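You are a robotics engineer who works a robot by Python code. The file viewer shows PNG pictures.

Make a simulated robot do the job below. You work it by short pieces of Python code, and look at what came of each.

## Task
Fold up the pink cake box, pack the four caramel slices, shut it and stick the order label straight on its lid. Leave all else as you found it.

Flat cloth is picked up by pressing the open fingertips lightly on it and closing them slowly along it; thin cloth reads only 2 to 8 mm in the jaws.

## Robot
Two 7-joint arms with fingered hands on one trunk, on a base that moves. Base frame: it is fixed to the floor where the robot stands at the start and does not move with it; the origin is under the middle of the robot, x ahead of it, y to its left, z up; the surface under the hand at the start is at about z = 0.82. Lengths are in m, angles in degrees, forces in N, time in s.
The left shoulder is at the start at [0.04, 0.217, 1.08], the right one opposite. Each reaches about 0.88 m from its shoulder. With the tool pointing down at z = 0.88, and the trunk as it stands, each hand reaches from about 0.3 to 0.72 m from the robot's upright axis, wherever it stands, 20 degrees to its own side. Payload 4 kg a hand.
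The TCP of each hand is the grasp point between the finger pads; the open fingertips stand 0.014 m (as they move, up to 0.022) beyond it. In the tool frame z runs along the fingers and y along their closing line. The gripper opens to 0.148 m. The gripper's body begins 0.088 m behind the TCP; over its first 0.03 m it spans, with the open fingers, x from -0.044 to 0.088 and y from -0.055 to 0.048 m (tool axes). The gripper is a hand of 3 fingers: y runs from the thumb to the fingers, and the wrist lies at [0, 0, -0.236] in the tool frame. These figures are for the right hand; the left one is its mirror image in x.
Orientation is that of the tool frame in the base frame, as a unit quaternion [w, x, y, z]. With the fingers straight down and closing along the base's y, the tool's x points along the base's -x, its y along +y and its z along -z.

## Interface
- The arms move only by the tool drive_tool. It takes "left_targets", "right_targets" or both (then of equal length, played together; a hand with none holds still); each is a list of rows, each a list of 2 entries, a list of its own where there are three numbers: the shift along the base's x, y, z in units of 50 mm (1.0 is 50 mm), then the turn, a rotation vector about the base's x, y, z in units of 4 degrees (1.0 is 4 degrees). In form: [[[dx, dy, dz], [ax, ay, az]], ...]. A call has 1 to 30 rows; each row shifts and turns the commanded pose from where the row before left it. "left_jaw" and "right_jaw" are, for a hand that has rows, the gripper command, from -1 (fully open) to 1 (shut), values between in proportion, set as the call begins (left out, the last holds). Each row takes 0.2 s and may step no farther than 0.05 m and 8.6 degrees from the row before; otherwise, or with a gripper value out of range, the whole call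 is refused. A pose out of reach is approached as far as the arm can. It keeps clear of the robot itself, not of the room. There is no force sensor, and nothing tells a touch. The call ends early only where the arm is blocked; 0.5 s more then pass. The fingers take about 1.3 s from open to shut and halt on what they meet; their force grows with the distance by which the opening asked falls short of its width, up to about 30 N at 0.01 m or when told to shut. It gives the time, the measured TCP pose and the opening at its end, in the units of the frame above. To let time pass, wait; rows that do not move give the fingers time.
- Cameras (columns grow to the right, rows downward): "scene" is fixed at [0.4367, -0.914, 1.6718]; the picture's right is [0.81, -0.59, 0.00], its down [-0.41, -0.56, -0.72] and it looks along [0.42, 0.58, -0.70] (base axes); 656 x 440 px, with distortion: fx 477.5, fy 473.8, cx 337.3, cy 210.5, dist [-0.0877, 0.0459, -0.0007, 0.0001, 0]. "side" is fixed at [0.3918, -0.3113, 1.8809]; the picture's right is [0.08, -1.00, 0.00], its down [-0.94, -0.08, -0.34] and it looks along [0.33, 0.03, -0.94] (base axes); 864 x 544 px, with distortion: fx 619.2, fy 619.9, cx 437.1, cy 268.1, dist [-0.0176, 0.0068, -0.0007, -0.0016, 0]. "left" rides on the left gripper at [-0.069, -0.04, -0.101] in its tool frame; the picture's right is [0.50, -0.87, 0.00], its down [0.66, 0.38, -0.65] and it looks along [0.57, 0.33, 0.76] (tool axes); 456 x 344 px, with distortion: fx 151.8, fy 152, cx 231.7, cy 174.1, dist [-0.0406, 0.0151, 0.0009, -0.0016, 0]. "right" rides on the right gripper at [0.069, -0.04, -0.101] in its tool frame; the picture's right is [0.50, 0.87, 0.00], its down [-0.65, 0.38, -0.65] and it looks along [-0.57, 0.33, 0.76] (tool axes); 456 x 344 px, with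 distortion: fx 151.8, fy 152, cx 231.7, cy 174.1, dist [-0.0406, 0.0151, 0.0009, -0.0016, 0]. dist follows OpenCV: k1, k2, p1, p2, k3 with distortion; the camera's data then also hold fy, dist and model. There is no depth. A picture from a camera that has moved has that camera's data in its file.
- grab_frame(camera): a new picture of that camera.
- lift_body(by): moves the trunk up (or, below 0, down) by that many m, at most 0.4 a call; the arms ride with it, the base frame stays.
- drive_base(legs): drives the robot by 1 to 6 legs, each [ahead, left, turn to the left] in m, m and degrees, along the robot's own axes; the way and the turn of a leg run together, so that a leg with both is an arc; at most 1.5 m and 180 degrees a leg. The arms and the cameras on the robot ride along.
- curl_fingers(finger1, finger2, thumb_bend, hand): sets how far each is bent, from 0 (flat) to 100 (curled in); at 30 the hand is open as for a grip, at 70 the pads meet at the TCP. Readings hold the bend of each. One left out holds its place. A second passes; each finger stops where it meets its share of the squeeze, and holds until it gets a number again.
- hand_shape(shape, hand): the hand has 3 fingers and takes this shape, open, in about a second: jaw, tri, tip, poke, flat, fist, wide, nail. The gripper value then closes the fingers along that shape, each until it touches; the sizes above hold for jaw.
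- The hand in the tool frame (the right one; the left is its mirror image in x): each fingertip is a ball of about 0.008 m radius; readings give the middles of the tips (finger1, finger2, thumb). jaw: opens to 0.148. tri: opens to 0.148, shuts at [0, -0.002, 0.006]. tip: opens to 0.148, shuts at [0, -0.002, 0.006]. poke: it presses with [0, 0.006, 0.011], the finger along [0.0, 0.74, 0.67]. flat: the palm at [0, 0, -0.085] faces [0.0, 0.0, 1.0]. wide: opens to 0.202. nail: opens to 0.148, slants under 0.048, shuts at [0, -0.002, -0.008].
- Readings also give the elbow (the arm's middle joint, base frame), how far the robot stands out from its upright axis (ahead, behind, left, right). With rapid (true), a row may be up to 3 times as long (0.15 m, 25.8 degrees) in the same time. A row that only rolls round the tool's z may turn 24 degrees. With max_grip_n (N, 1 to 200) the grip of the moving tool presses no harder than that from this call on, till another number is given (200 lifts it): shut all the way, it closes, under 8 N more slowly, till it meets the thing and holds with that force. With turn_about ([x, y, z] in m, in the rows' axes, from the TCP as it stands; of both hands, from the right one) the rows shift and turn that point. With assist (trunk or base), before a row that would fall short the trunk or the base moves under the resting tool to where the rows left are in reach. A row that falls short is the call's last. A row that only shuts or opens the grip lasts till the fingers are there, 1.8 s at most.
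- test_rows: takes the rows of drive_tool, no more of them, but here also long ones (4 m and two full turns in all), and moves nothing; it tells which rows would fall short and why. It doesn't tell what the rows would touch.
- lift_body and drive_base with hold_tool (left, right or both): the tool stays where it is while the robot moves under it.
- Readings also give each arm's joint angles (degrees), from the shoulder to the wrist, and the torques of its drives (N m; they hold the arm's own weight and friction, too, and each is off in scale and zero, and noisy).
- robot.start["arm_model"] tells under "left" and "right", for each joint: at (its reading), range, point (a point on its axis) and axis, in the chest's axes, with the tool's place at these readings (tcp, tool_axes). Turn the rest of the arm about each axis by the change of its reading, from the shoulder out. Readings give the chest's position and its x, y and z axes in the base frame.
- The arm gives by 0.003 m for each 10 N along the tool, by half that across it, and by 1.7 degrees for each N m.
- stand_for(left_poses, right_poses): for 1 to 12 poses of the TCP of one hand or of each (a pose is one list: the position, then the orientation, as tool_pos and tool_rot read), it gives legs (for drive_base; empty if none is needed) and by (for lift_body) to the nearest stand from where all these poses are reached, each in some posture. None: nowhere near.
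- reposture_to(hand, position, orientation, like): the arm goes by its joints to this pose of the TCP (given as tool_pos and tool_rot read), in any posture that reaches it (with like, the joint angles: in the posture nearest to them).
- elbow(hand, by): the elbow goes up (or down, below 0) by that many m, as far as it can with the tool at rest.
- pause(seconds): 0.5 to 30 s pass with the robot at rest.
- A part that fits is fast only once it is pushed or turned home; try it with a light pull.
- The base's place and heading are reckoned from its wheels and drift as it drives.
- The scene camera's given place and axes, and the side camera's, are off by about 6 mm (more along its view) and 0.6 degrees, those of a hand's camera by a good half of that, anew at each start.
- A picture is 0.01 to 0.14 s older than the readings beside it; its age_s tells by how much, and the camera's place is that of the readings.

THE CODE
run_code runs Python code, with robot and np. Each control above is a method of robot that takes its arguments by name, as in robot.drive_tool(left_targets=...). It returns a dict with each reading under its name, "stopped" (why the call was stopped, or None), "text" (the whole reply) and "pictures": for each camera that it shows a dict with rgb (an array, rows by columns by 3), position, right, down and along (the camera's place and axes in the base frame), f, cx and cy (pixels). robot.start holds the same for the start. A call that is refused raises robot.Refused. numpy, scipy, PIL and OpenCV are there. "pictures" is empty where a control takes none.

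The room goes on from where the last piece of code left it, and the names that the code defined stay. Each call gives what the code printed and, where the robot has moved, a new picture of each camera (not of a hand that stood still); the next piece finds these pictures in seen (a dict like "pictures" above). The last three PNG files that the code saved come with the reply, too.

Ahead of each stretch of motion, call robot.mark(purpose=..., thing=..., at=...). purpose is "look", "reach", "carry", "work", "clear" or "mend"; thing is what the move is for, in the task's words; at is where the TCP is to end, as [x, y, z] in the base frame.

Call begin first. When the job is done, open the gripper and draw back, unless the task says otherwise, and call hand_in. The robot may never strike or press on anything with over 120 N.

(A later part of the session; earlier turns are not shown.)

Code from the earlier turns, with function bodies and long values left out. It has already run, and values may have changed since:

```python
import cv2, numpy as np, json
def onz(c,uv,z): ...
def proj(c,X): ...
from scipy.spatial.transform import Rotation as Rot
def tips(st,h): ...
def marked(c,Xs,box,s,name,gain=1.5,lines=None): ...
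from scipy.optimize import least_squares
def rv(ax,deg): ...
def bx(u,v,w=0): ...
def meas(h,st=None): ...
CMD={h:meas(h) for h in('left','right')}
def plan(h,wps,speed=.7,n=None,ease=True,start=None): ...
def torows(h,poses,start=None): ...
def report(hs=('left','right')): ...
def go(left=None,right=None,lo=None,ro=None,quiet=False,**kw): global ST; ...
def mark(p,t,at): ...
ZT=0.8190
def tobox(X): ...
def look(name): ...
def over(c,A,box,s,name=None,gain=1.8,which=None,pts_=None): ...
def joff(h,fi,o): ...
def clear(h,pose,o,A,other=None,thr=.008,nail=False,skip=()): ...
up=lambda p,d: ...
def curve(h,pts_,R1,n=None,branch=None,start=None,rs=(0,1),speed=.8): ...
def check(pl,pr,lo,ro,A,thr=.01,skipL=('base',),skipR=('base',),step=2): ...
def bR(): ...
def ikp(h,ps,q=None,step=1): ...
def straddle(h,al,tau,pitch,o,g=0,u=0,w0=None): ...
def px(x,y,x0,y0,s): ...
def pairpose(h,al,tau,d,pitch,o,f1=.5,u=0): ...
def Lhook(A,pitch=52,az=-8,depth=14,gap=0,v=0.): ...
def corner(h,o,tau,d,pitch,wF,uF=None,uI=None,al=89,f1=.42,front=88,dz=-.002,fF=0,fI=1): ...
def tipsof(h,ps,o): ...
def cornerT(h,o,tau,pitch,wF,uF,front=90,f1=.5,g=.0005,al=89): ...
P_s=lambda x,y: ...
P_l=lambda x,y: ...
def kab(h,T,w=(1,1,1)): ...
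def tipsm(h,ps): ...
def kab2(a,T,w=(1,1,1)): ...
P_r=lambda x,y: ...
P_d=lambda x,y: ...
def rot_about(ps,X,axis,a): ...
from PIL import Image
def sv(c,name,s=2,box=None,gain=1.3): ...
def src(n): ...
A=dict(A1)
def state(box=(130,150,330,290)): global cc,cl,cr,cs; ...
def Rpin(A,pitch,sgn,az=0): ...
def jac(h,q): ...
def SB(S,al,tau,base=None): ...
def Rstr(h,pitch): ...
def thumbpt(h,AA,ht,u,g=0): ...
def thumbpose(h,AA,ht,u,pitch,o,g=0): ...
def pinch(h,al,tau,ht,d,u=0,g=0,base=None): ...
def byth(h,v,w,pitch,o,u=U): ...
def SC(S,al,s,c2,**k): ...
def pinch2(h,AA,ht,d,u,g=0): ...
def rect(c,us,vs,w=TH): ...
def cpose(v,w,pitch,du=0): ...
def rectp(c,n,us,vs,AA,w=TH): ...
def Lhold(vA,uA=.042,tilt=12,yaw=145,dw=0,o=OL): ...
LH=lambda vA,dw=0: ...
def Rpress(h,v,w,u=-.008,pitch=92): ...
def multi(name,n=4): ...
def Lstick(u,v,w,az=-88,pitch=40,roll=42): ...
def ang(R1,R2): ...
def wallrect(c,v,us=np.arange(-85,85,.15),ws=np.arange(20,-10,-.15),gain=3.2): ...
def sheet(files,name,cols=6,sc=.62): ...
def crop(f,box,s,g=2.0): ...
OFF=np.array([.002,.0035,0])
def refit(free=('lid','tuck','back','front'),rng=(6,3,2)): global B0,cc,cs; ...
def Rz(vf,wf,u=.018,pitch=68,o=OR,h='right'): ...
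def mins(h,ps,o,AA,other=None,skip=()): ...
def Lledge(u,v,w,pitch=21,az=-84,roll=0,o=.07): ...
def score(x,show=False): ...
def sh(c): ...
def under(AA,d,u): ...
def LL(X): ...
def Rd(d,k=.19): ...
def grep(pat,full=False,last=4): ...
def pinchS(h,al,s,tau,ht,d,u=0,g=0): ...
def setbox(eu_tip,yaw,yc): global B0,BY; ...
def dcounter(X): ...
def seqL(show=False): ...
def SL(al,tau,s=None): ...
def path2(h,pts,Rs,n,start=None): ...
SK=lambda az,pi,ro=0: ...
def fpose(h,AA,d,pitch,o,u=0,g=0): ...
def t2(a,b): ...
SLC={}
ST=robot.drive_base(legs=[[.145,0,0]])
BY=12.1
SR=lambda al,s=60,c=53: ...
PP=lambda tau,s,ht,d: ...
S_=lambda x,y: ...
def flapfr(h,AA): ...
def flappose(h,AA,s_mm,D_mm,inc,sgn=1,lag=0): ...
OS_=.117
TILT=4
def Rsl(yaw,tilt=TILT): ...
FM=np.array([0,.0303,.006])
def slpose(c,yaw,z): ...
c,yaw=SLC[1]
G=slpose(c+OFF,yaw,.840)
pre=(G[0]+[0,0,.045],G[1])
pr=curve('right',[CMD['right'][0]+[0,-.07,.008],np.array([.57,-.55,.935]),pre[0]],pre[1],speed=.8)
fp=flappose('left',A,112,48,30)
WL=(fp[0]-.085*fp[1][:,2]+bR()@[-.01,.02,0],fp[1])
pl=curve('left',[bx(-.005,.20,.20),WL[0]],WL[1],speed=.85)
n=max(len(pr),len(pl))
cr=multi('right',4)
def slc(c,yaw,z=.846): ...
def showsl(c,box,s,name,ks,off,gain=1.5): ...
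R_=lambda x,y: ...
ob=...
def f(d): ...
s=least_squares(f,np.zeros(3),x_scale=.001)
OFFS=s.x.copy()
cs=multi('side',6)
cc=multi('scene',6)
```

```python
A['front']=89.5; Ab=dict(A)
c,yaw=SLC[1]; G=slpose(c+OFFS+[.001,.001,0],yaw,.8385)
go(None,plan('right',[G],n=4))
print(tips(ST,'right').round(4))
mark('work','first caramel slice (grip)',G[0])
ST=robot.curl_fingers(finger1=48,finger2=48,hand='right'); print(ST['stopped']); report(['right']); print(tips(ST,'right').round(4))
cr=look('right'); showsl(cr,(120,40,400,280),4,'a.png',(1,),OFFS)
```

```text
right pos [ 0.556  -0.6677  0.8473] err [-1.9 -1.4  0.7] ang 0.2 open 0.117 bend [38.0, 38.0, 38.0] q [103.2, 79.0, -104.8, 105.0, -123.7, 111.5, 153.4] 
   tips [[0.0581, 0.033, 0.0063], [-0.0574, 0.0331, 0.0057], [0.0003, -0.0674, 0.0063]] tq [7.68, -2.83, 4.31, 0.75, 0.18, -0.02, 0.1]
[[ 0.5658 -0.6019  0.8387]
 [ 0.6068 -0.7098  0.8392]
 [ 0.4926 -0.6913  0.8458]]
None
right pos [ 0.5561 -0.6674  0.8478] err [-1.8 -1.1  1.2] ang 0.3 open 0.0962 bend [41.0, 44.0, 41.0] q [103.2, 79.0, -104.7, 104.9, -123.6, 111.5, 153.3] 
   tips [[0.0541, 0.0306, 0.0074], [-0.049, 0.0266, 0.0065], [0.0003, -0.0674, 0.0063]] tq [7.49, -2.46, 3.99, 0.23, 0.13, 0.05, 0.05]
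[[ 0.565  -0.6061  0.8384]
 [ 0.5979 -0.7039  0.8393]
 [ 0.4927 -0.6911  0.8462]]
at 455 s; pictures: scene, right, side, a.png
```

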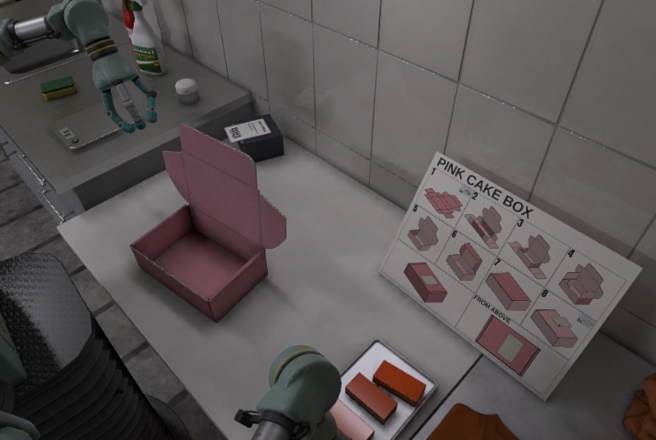

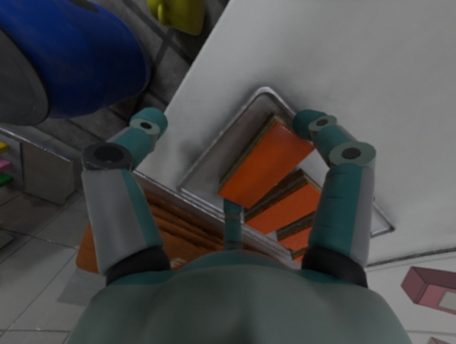

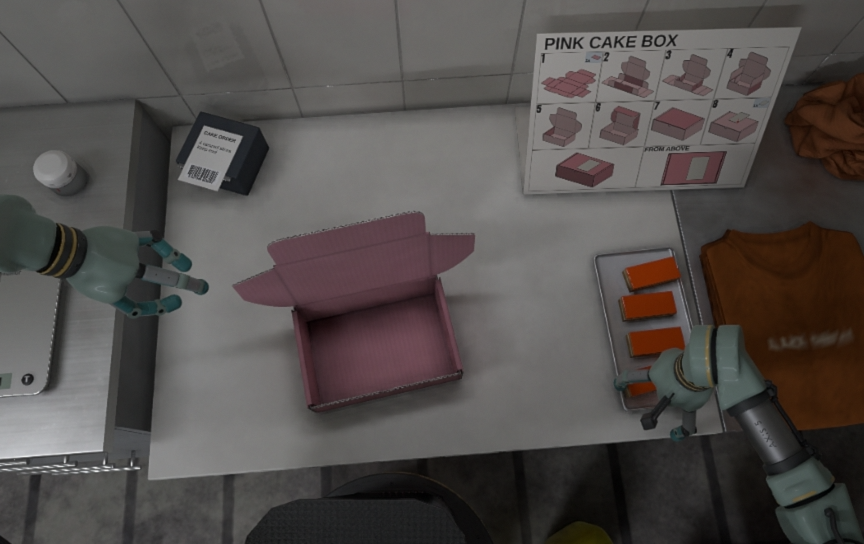

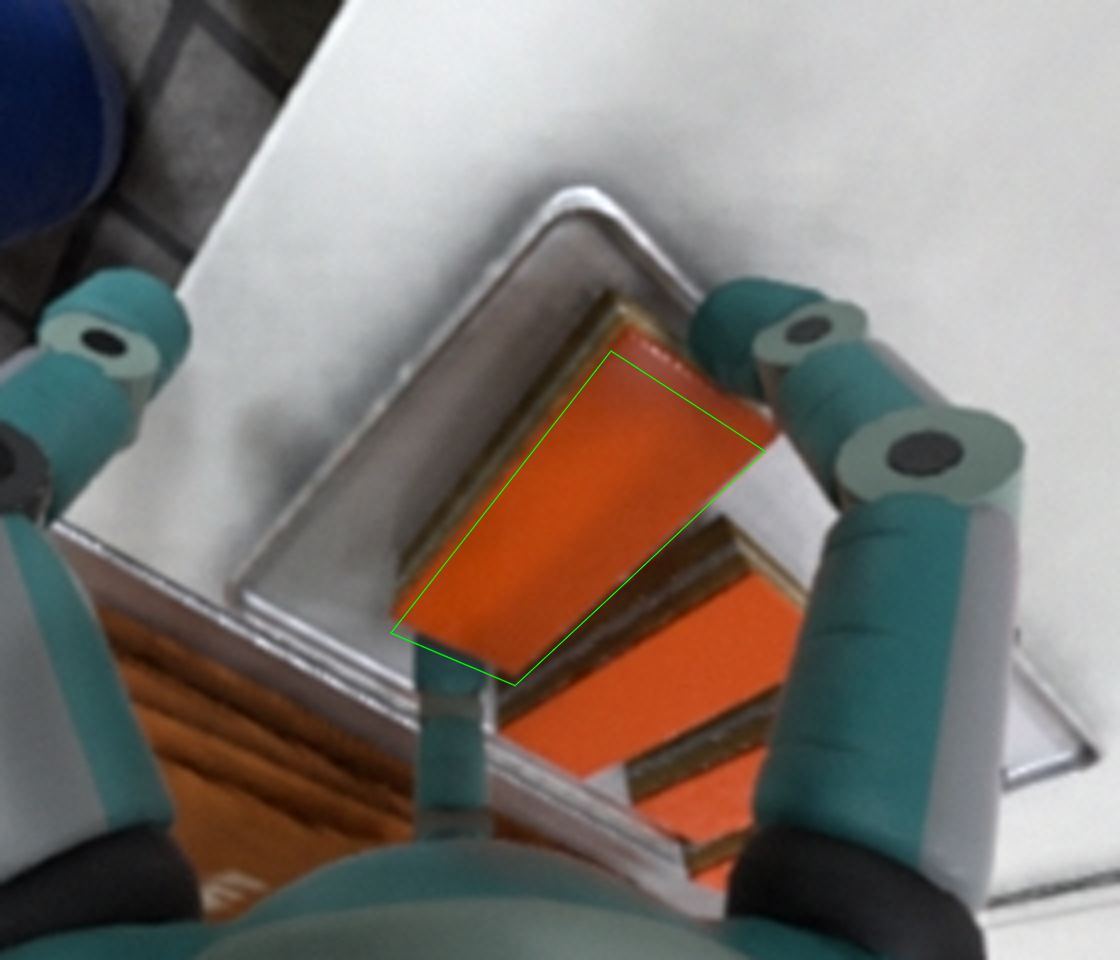

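```python
def slfit(c,pts):
    """pose of held slice in tool frame from its 4 top corners (pixels)"""
    p,R=meas('right'); L=np.array([[.0445,.0195,0],[-.0445,.0195,0],[-.0445,-.0195,0],[.0445,-.0195,0]])
    def f(x):
        X=x[:3]+L@Rot.from_rotvec(np.radians(x[3:])).as_matrix().T; return np.r_[(proj(c,p+X@R.T)-pts).ravel(),(x[3:]-[0,0,0])/20]
    s=least_squares(f,[0,.03,-.002,0,0,0],x_scale=[.001]*3+[1]*3); return s.x
mark('carry','first caramel slice',bx(0,.04,.024))
go(None,plan('right',[(CMD['right'][0]+[0,0,.05],CMD['right'][1])],n=5))
cr=multi('right',3); marked(cr,None,(190,90,350,240),6,'a.png',1.5);
```

```text
right pos [ 0.5563 -0.6679  0.8974] err [-1.6 -1.6  0.8] ang 0.2 open 0.0949 bend [41.0, 44.0, 41.0] q [112.9, 78.2, -107.0, 104.1, -125.2, 121.3, 147.8] 
   tips [[0.0535, 0.0298, 0.0068], [-0.05, 0.0282, 0.008], [0.0003, -0.0674, 0.0063]] tq [8.18, -5.3, 4.33, -0.07, 0.1, 0.09, 0.0]
at 457 s; pictures: scene, right, side, a.png
```

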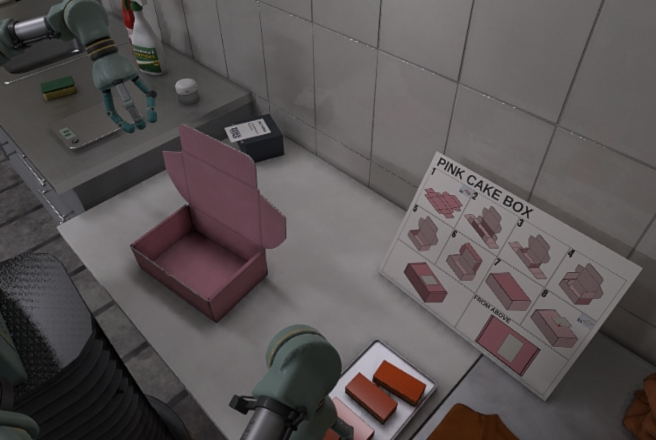

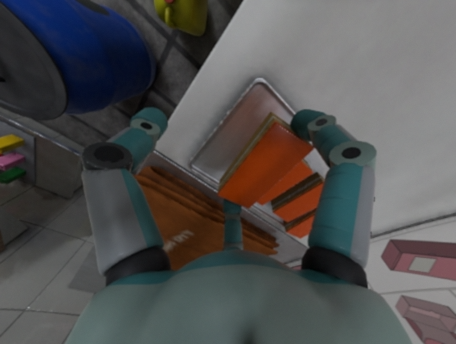

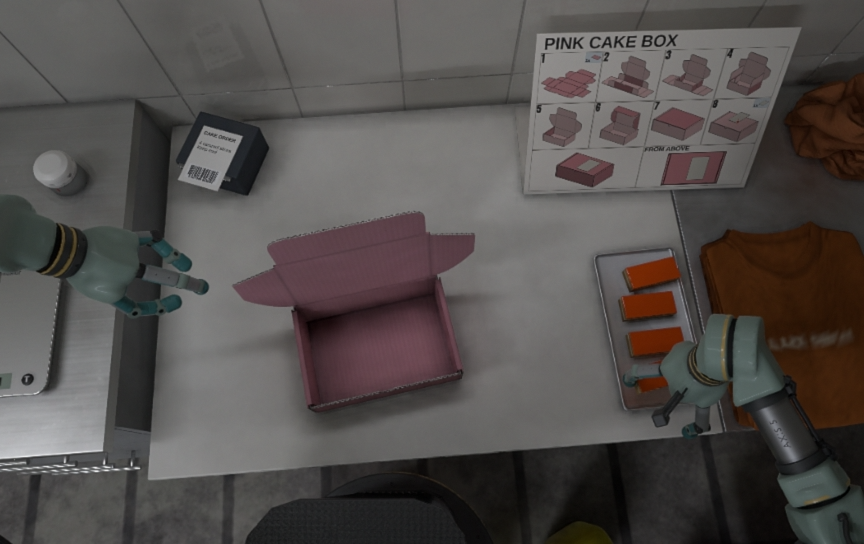

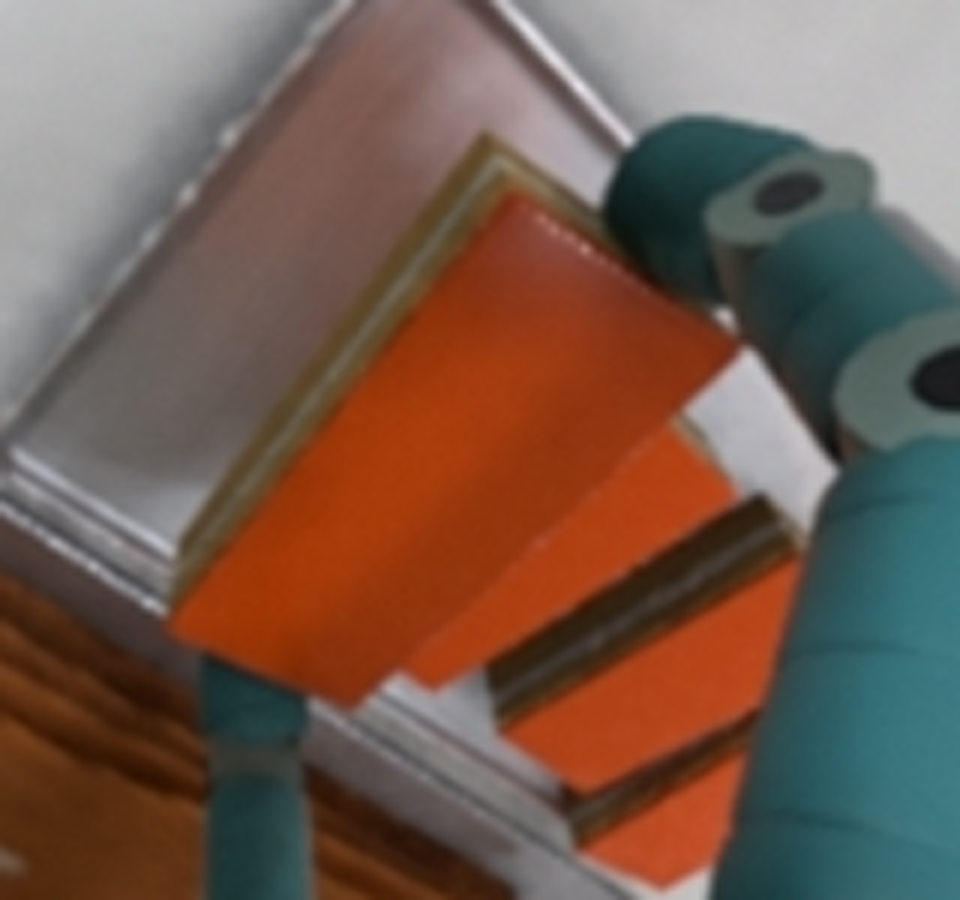

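```python
R_=lambda x,y:px(x,y,190,90,6)
x=slfit(cr,np.array([R_(743,350),R_(355,708),R_(166,630),R_(512,190)])); print((x[:3]*1000).round(1),x[3:].round(1))
p,R=meas('right'); Q=Rot.from_rotvec(np.radians(x[3:])).as_matrix()
for H in(.019,.021,.023,.025):
    X=x[:3]+np.array([[.0445,-.0195,H],[-.0445,-.0195,H]])@Q.T; print(H,(proj(cr,p+X@R.T)-[R_(487,130),R_(178,555)]).round(1).tolist())
def place(v,w,u=0,cx=.002,cy=.0305):
    R=Rsl(BY+90); return (bx(u,v,w)-R@[cx,cy,.006],R)
for v,o in((.070,OS_),(.026,OS_),(-.018,[OS_,OS_,.012]),(-.062,OS_)):
    for w in(.016,.05,.09): print(v,w,clear('right',place(v,w),o,A,(CMD['left'],.04),thr=.012,skip=('base',)))
```

```text
[ 3.5 26.5 -1. ] [-2.9  0.1  0.7]
0.019 [[-0.1, 1.5], [0.0, -0.2]]
0.021 [[-0.5, 0.7], [0.2, -1.4]]
0.023 [[-0.8, -0.1], [0.4, -2.5]]
0.025 [[-1.2, -0.9], [0.6, -3.7]]
0.07 0.016 front:f0m 7,f0d 10 | back:f1m 5,f1d 8 | table:f0d 8,f1d 8
0.07 0.05 front:f0m 7,f0d 10 | back:f1m 7,f1d 10 | lid:f1m 9
0.07 0.09 lid:f1m 11
0.026 0.016 front:f0m 7,f0d 10 | back:f1m 5,f1d 8 | table:f0d 8,f1d 8
0.026 0.05 front:f0m 7,f0d 10 | back:f1m 7,f1d 10 | lid:f1m 9
0.026 0.09 lid:f1m 11
-0.018 0.016 front:f0m 7,f0d 10 | back:f1m 5,f1d 8 | table:f0d 8,f1d 8,f2d 11
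-0.018 0.05 front:f0m 7,f0d 10 | back:f1m 7,f1d 10 | lid:f1m 9
-0.018 0.09 lid:f1m 11
-0.062 0.016 front:f0m 7,f0d 10 | back:f1m 5,f1d 8 | table:f0d 8,f1d 8
-0.062 0.05 front:f0m 7,f0d 10 | back:f1m 7,f1d 10 | lid:f1m 9
-0.062 0.09 lid:f1m 11
at 457 s; pictures: none, as the robot has not moved
```

```python
def carry(v,cx,o=OS_,cy=.028):
    Pd=place(v,.0135,-.0005,cx,cy); Pu=place(v,.092,-.003,cx,cy)
    p0=CMD['right'][0]; w1=bx(-.035,-.20,.135); w2=place(v-.035,.122,-.012,cx,cy)[0]
    pts=[(p0+w1)/2+[-.0,0,.018],w1,w2,Pu[0]]
    pr=curve('right',pts,Pd[1],speed=.72,rs=(0,.8)); dn=plan('right',[Pd],n=6,start=Pu)
    return pr,dn,Pd
pr,dn,Pd=carry(.070,.002); print(len(pr))
for p in pr: print((tobox(p[0])*1000).round(),clear('right',p,[.107,.107,OS_],A,(CMD['left'],.04),thr=.015))
print([q for q,e in ikp('right',pr+dn)][::5]); print(robot.test_rows(right_targets=torows('right',pr+dn))['text'][:60])
```

```text
24
[-176. -429.   84.] 
[-168. -416.   91.] 
[-159. -401.   98.] 
[-149. -385.  105.] 
[-138. -367.  112.] 
[-126. -348.  118.] 
[-114. -328.  123.] 
[-101. -307.  126.] 
[ -86. -286.  129.] 
[ -70. -265.  132.] 
[ -55. -242.  134.] 
[ -42. -217.  135.] 
[ -32. -190.  135.] 
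[ -26. -158.  135.] 
[ -21. -123.  134.] 
[-19. -87. 134.] 
[-17. -55. 133.] 
[-15. -27. 132.] 
[-12.  -5. 131.] 
[ -9.  10. 129.] 
[ -6.  22. 124.] 
[ -4.  31. 116.] 
[ -2.  38. 108.] 
[ -1.  42. 100.] 
[array([ 112.,   76., -107.,  104., -124.,  120.,  146.]), array([ 114.,   65., -104.,  107., -119.,  120.,  138.]), array([ 111.,   46., -100.,  104., -114.,  116.,  132.]), array([ 108.,   25.,  -96.,  100., -111.,  112.,  129.]), array([ 107.,    9.,  -95.,   93., -111.,  111.,  124.]), array([ 102.,    6.,  -97.,   92., -114.,  107.,  127.])]
every row is in reach
right fingertips at the last pose, as
at 457 s; pictures: scene, side
```

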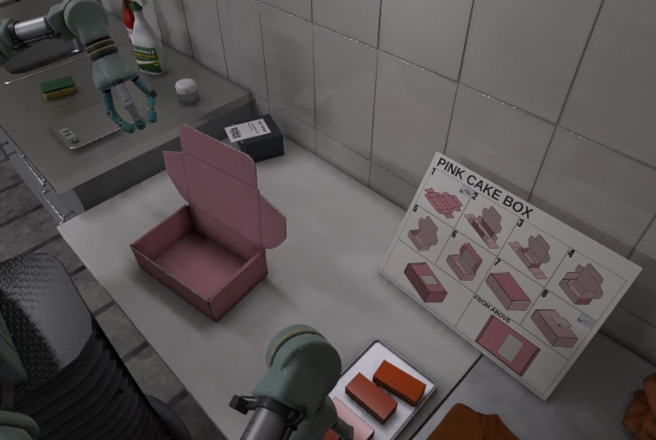

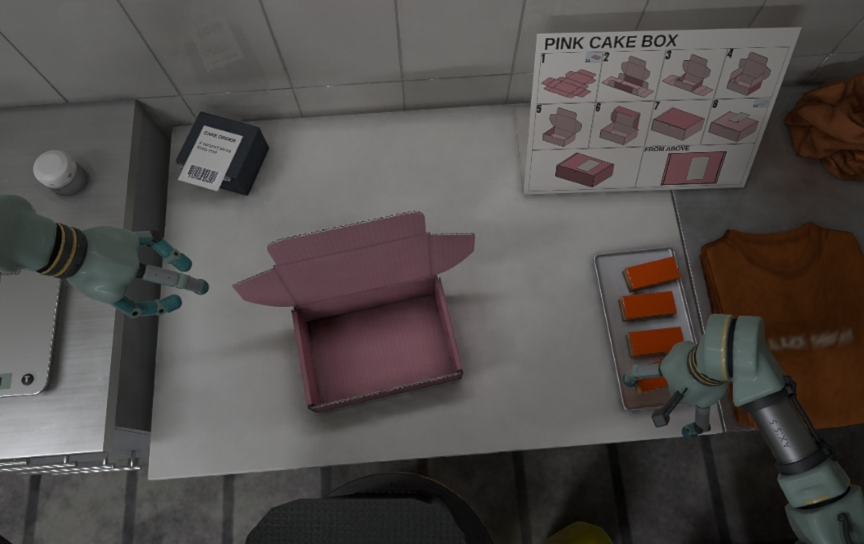

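```python
mark('carry','first caramel slice',Pd[0])
go(None,pr+dn[:2]); cr=multi('right',4); over(cr,A,(100,20,420,280),3.5,'a.png',2.0); marked(cr,None,(220,60,400,240),6,'b.png',2.4); print((tobox(tips(ST,'right'))*1000).round(1))
```

```text
right pos [ 0.5817 -0.1505  0.8973] err [-0.5 -0.3  1.3] ang 0.2 open 0.0949 bend [41.0, 44.0, 41.0] q [102.4, 6.8, -95.9, 93.8, -113.6, 107.3, 128.5] 
   tips [[0.0535, 0.0298, 0.0068], [-0.0487, 0.0282, 0.0061], [0.0003, -0.0674, 0.0063]] tq [14.77, 0.92, 4.31, -0.13, 0.2, 0.04, 0.0]
[[-54.3  71.7  69.4]
 [ 47.9  70.   70.4]
 [ -1.2 -25.3  76.5]]
at 463 s; pictures: scene, right, side, a.png, b.png
```

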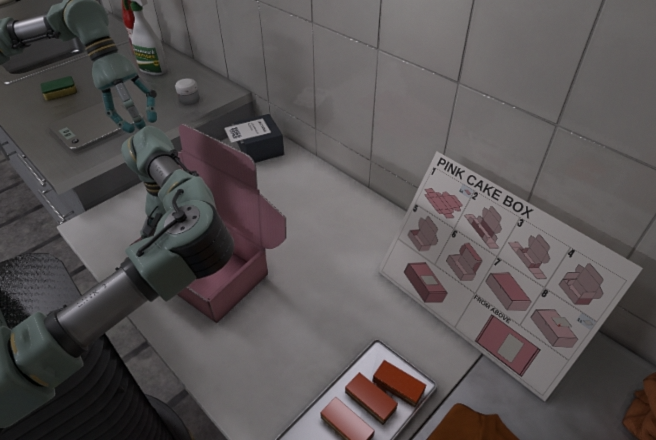

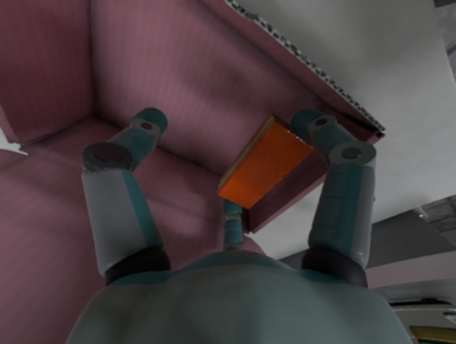

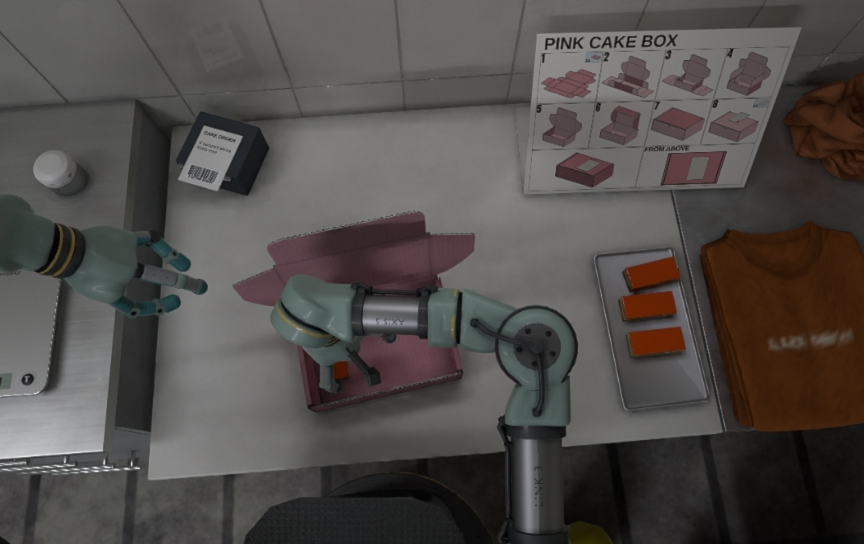

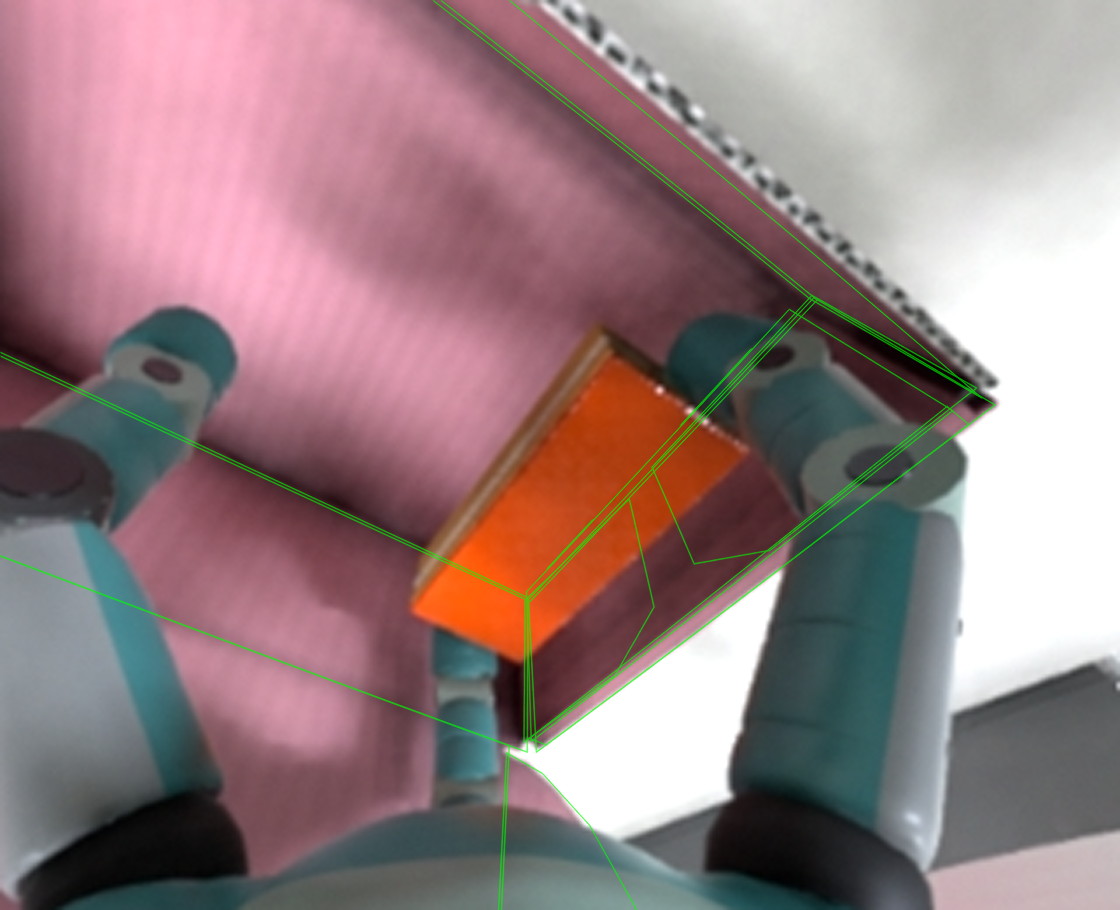

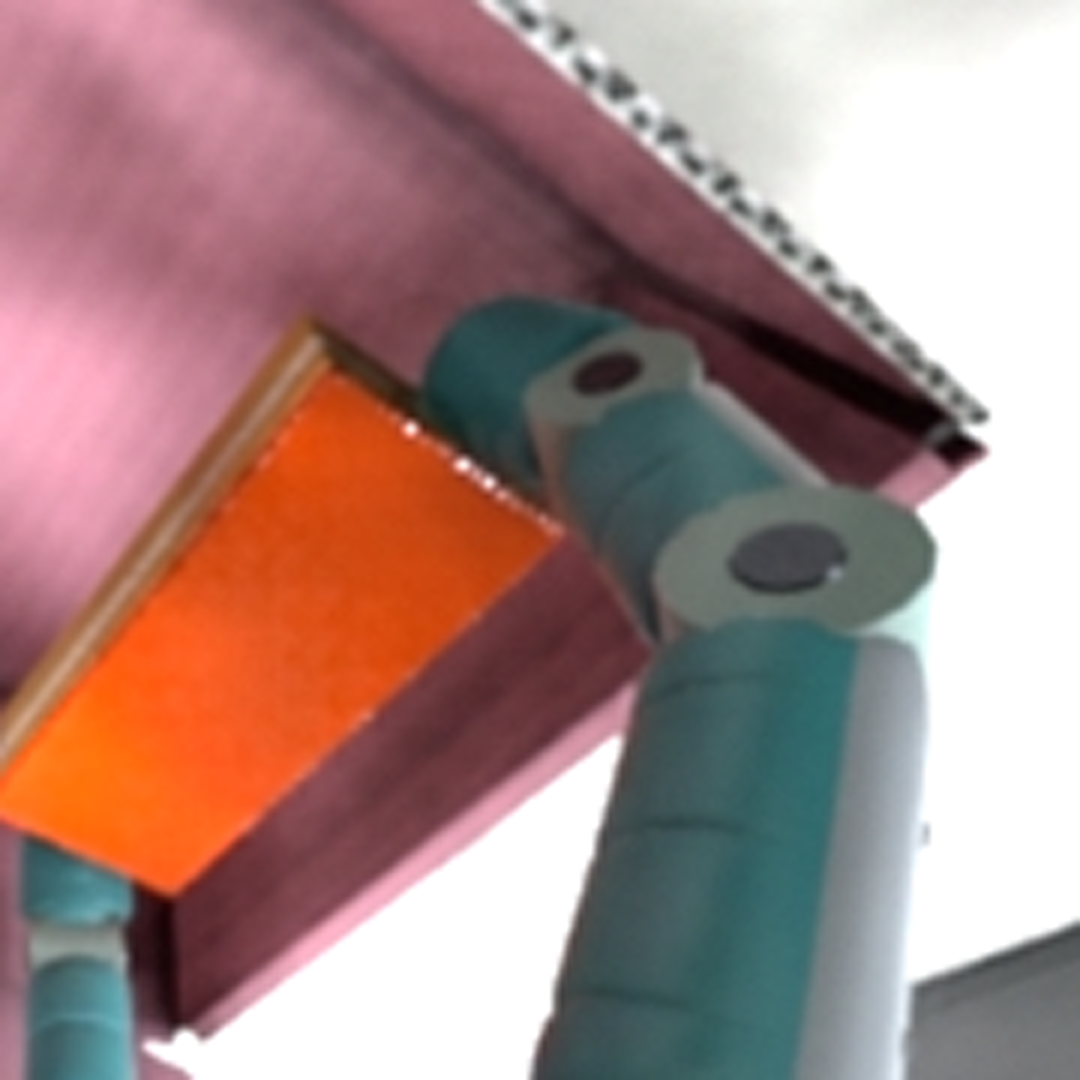

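```python
go(None,plan('right',[Pd],n=5)); print((tobox(tips(ST,'right'))*1000).round(1))
mark('clear','first caramel slice',Pd[0]+[0,0,.1])
go(None,[Pd]*2,ro=.115); print((tobox(tips(ST,'right'))*1000).round(1))
cr=multi('right',3); over(cr,A,(100,20,420,280),3.5,'a.png',2.0)
def fetch(k,h=.04):
    c,yaw=SLC[k]; G=slpose(c+OFFS+[.0012,.0005,0],yaw,.8382); pre=(G[0]+[0,0,h],G[1])
    b=tobox(CMD['right'][0]); w1=bx(-.035,-.20,.135)
    up1=plan('right',[up(CMD['right'],[-.002,0,.085])],n=3,ease=False)
    pts=[bx(-.012,b[1]-.035,.128),w1,(w1+pre[0])/2+[0,0,.016],pre[0]]
    return up1+curve('right',pts,G[1],start=up1[-1],speed=.85,rs=(.2,.95)),G
pr,G=fetch(2); print(len(pr))
for p in pr: print((tobox(p[0])*1000).round(),clear('right',p,.115,A,None,thr=.012))
```

```text
right pos [ 0.5818 -0.1501  0.8426] err [-2.1 -0.5  2.2] ang 0.3 open 0.0948 bend [42.0, 44.0, 41.0] q [96.7, 6.6, -98.4, 94.3, -117.5, 103.1, 131.5] 
   tips [[0.0535, 0.0298, 0.0068], [-0.0503, 0.0281, 0.007], [0.0003, -0.0674, 0.0063]] tq [13.26, 0.35, 3.55, 0.31, 0.07, -0.01, 0.08]
[[-54.1  72.1  14.8]
 [ 49.7  70.2  14.9]
 [ -1.  -25.   21.7]]
right pos [ 0.5829 -0.1505  0.842 ] err [-1.  -0.9  1.6] ang 0.2 open 0.1134 bend [40.0, 42.0, 38.0] q [96.6, 6.6, -98.5, 94.4, -117.6, 103.0, 131.6] 
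   tips [[0.0551, 0.0308, 0.0066], [-0.0519, 0.0289, 0.0072], [0.0003, -0.0684, 0.0079]] tq [14.63, -0.29, 4.09, -0.15, 0.13, 0.05, 0.03]
[[-54.8  72.3  14.3]
 [ 52.2  70.3  14. ]
 [ -0.1 -26.8  19.7]]
23
[ 1. 42. 50.] front:f0m 6,f0d 10 | back:f1m 8,f1d 11
[ 0. 42. 78.] front:f0m 10,f0d 10 | lid:f1m 11
[ -1.  42. 106.] 
[ -3.  36. 113.] 
[ -6.  26. 121.] 
[-10.  13. 127.] 
[-15.  -4. 129.] 
[-18. -30. 131.] 
[-20. -64. 132.] 
[ -22. -104.  134.] 
[ -25. -146.  135.] 
[ -31. -185.  135.] 
[ -41. -218.  135.] 
[ -52. -249.  132.] 
[ -63. -279.  127.] 
[ -73. -307.  122.] 
[ -83. -335.  116.] 
[ -92. -361.  109.] 
[-101. -385.  101.] 
[-109. -407.   92.] 
[-116. -427.   83.] 
[-123. -445.   75.] 
[-128. -460.   67.]
at 466 s; pictures: scene, right, side, a.png
```

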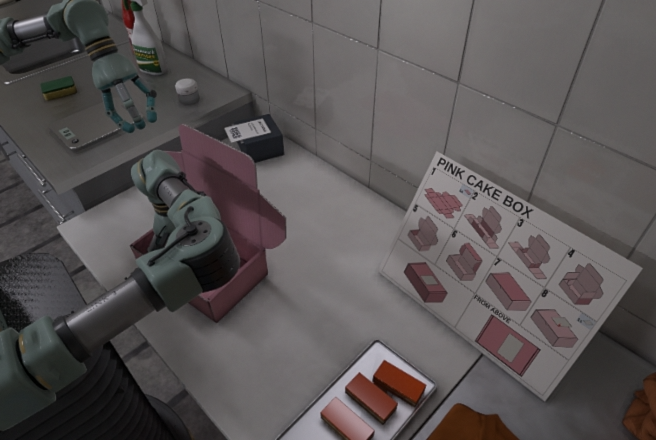

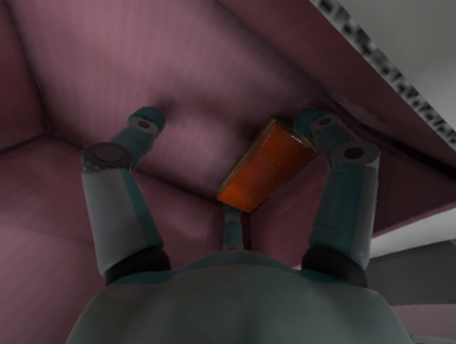

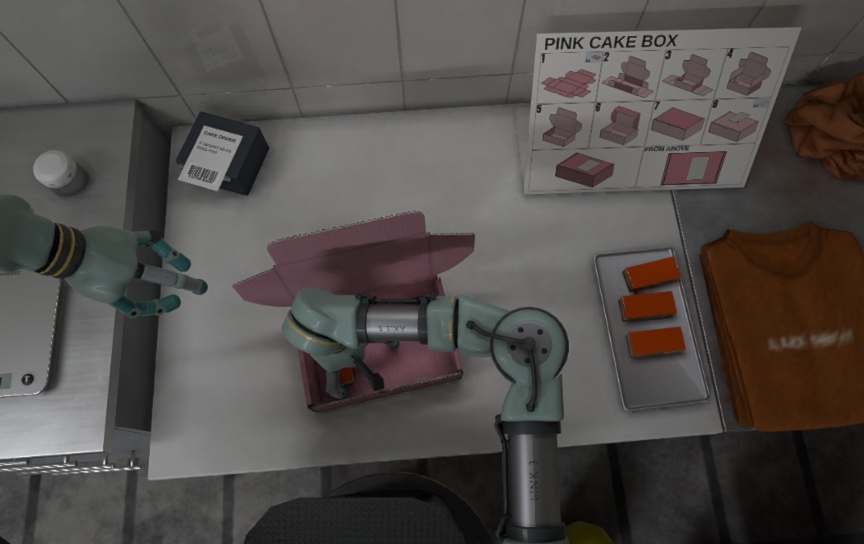

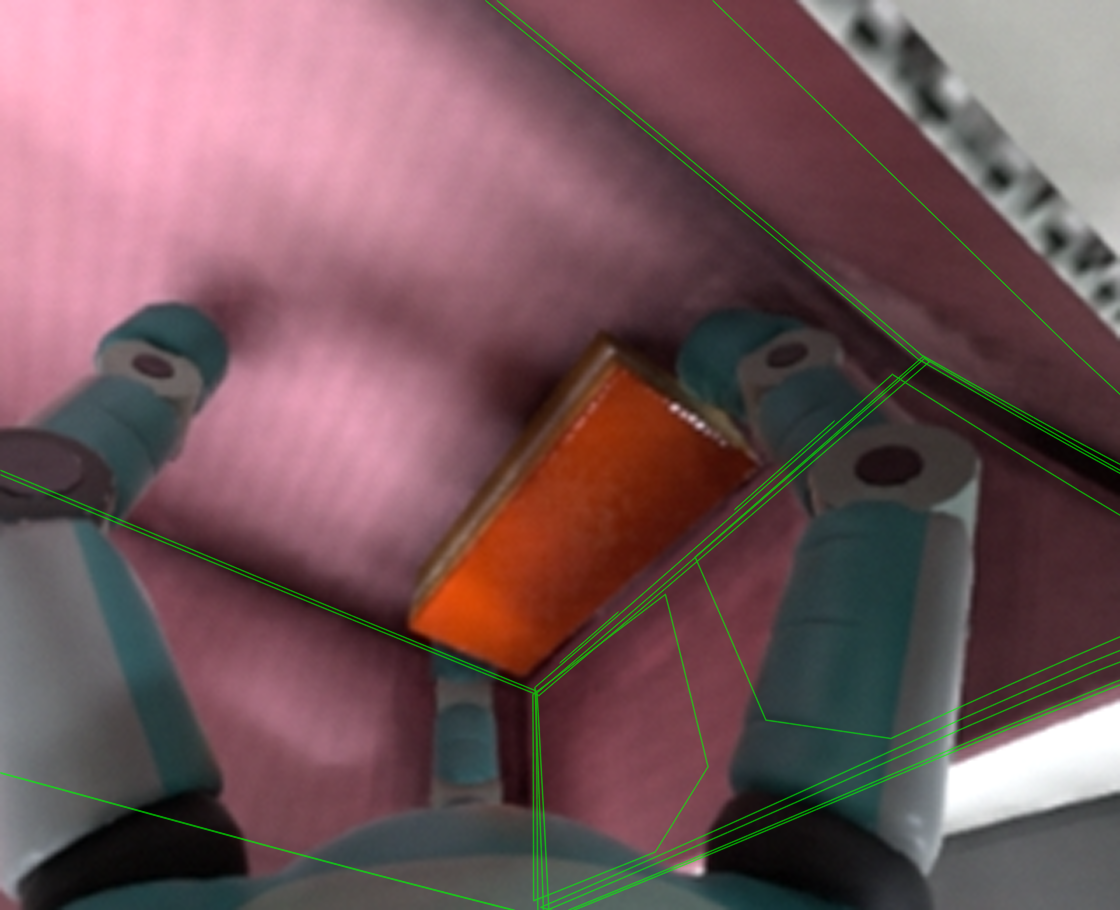

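```python
print((tobox(tips(robot.drive_tool.__self__.start if False else ST,'right'))*1000).round(1))
mark('reach','second caramel slice',G[0])
go(None,pr,ro=OS_+.001); cr=multi('right',3); showsl(cr,(120,40,400,280),4,'a.png',(2,3,4),OFFS)
refit(free=('lid','tuck','back')); over(sh(cs),A,(220,190,500,430),4,'b.png',1.8);
```

```text
[[-54.8  72.3  14.3]
 [ 52.2  70.3  14. ]
 [ -0.1 -26.8  19.7]]
right pos [ 0.6161 -0.6684  0.887 ] err [-0.2 -0.7  0.7] ang 0.3 open 0.1172 bend [38.0, 38.0, 38.0] q [107.2, 69.9, -104.8, 90.2, -122.6, 116.7, 154.2] 
   tips [[0.0578, 0.0332, 0.0058], [-0.058, 0.0321, 0.0063], [0.0002, -0.0668, 0.0054]] tq [9.5, -4.09, 4.35, 0.54, 0.19, 0.03, 0.1]
fit 775 rms 0.78 [ 0.5937 -0.194  18.0311 -1.8898  1.0299 86.3229] ('lid', 'tuck', 'back')
at 472 s; pictures: scene, right, side, a.png, b.png
```

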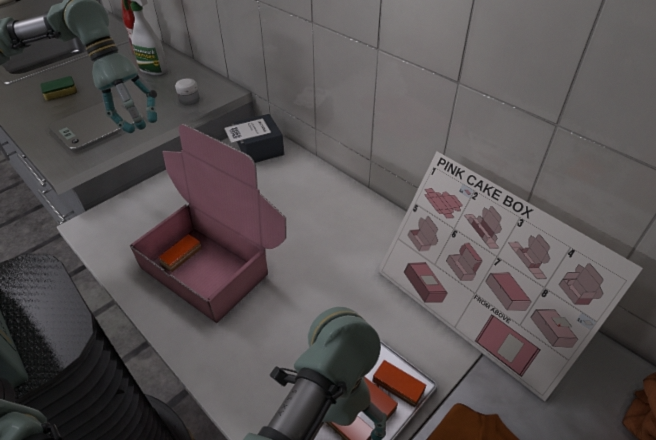

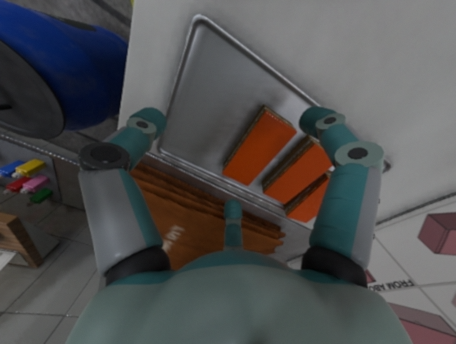

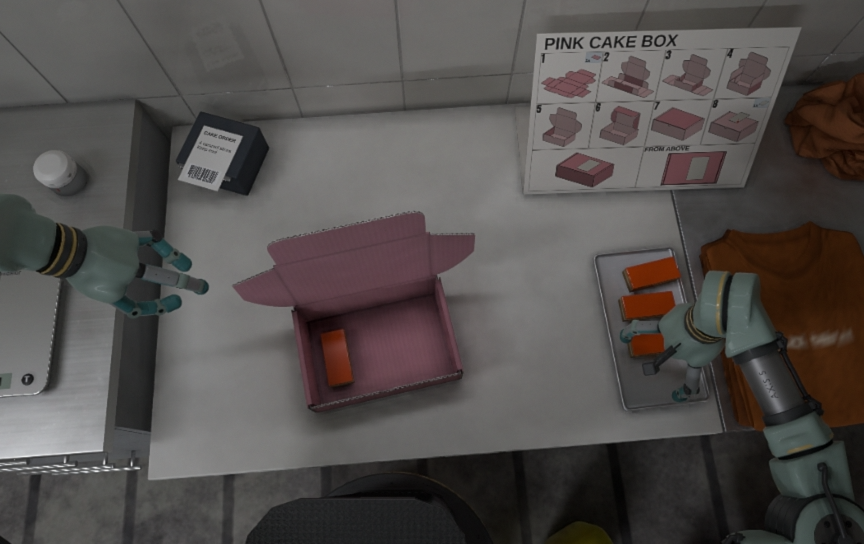

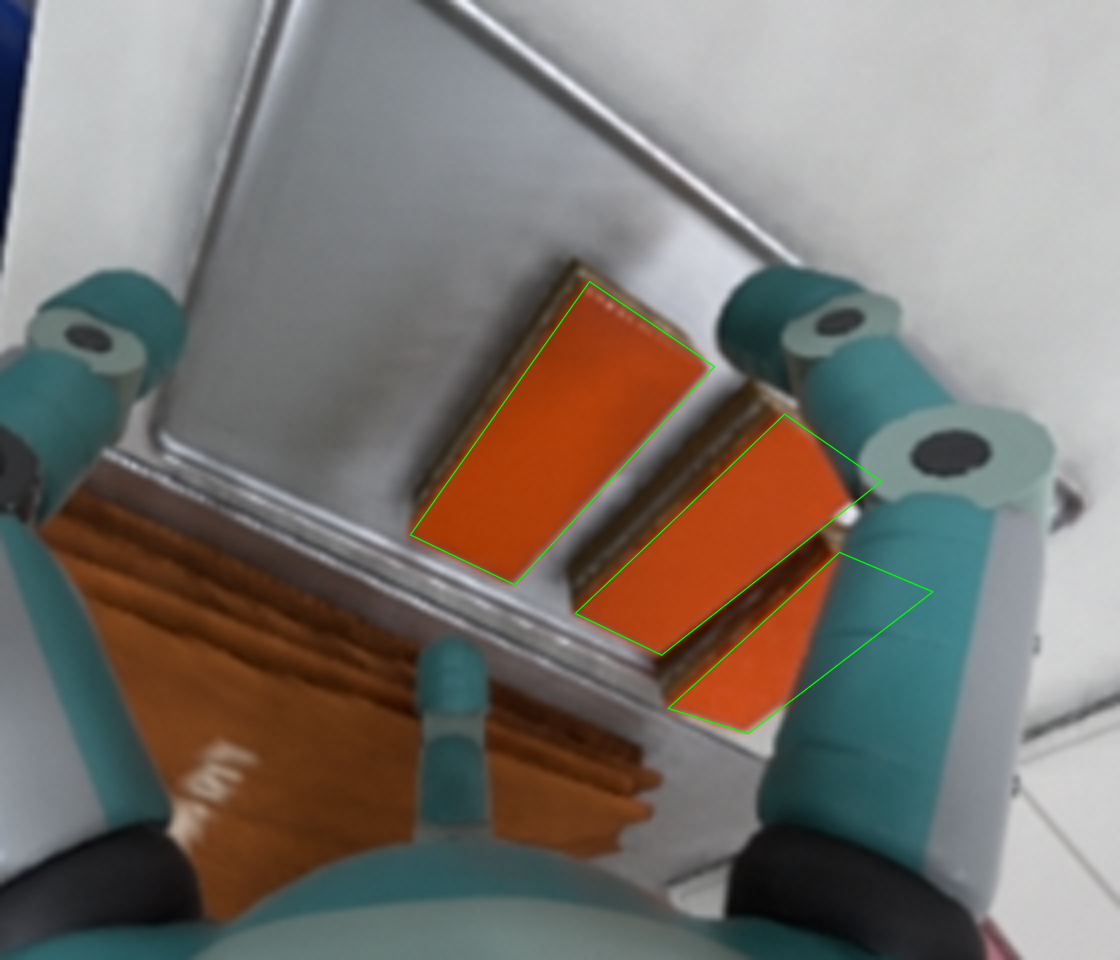

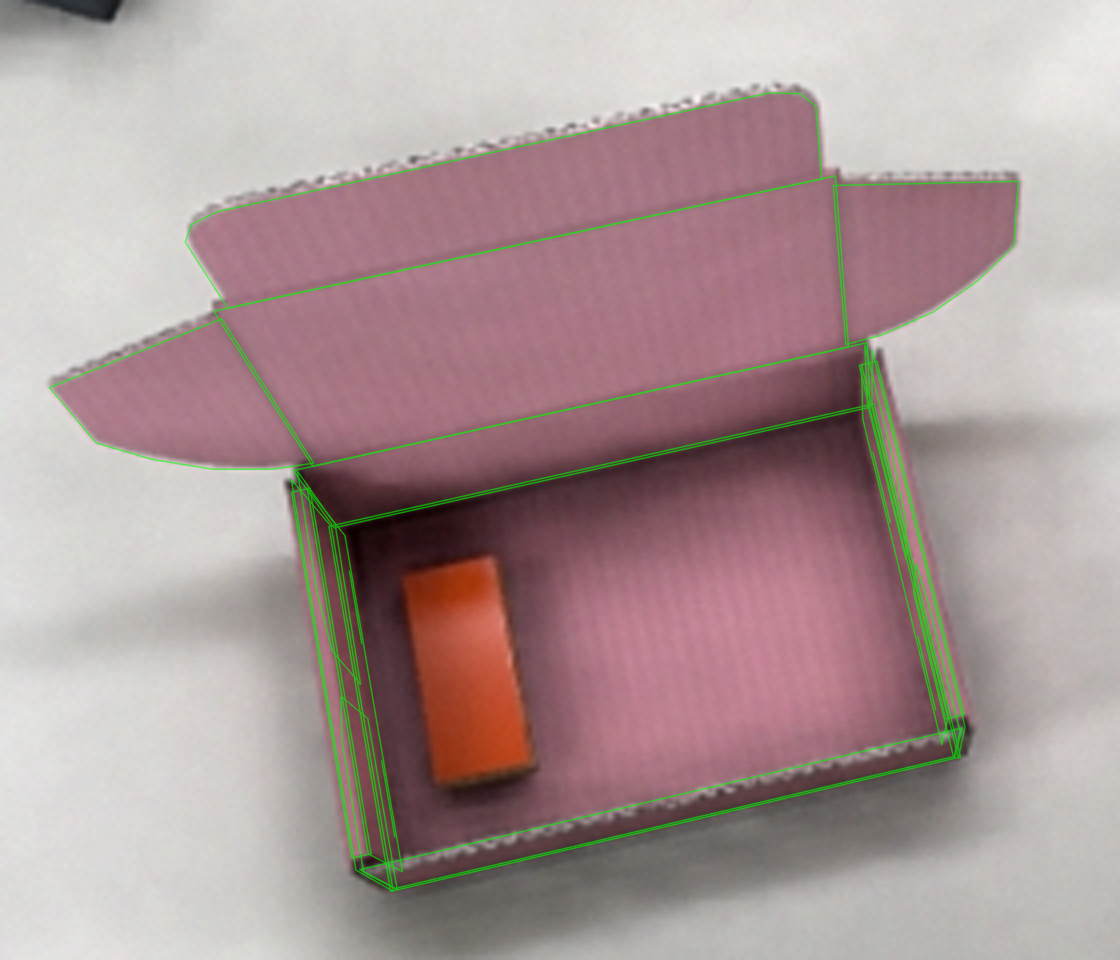

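```python
def inbox(pts,x0,y0,s): return (np.array([tobox(onz(sh(cs),px(*p,x0,y0,s),ZT+.023)) for p in pts])*1000).round(1)[:,:2]
print(inbox([(405,575),(495,557),(530,765),(438,782)],220,190,4))
def sep(): t=np.array(ST['right_fingertips']); return t[0,0]-t[1,0],(t[0,0]+t[1,0])/2
def pick(nm,G,**kw):
    global ST
    go(None,plan('right',[G],n=4),quiet=True)
    mark('work',nm+' (grip)',G[0]); ST=robot.curl_fingers(finger1=48,finger2=48,hand='right',**kw); report(['right']); return sep()
def carry(v,cx,cy=.028,w=.0118):
    Pd=place(v,w,-.0005,cx,cy); Pu=place(v,.092,-.003,cx,cy)
    c0=CMD['right']; l=[(c0[0]+[0,0,z],c0[1]) for z in(.005,.018,.036)]; p0=l[-1][0]
    w1=bx(-.035,-.20,.135); w2=place(v-.03,.124,-.012,cx,cy)[0]
    pr=l+curve('right',[(p0+w1)/2+[0,0,.022],w1,w2,Pu[0]],Pd[1],start=l[-1],speed=.75,rs=(0,.8))
    return pr,plan('right',[Pd],n=6,start=Pu),Pd
s_,cx=pick('second caramel slice',G); print(s_,cx)
if .099<s_<.107:
    pr,dn,Pd=carry(.0255,cx); mark('carry','second caramel slice',Pd[0])
    go(None,pr+dn[:3]); print(sep(),(tobox(tips(ST,'right'))*1000).round(1))
cr=multi('right',3); over(cr,A,(100,20,420,280),3.5,'a.png',2.0);
```

```text
[[ 45.2  90.3]
 [ 44.2  51.8]
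 [-45.8  53.6]
 [-44.   91.9]]
right pos [ 0.6154 -0.6686  0.8465] err [-0.9 -0.9  0.2] ang 0.3 open 0.0935 bend [43.0, 43.0, 40.0] q [100.7, 70.4, -103.5, 90.7, -121.2, 109.8, 158.0] 
   tips [[0.0513, 0.0275, 0.007], [-0.0502, 0.0286, 0.0062], [0.0002, -0.0668, 0.0054]] tq [10.05, -2.82, 4.34, 0.3, 0.19, 0.01, 0.05]
0.1015 0.0005499999999999984
right pos [ 0.5934 -0.1929  0.879 ] err [-1.7 -0.1  0.2] ang 0.2 open 0.0935 bend [43.0, 43.0, 40.0] q [101.2, 13.0, -97.8, 97.9, -114.5, 105.2, 127.0] 
   tips [[0.0513, 0.0275, 0.007], [-0.0502, 0.0286, 0.0062], [0.0002, -0.0668, 0.0054]] tq [14.32, 0.58, 4.36, -0.05, 0.1, -0.01, 0.08]
(np.float64(0.1015), np.float64(0.0005499999999999984)) [[-54.3  25.3  51.2]
 [ 47.2  26.7  51.9]
 [ -2.9 -68.6  59.1]]
at 480 s; pictures: scene, right, side, a.png
```

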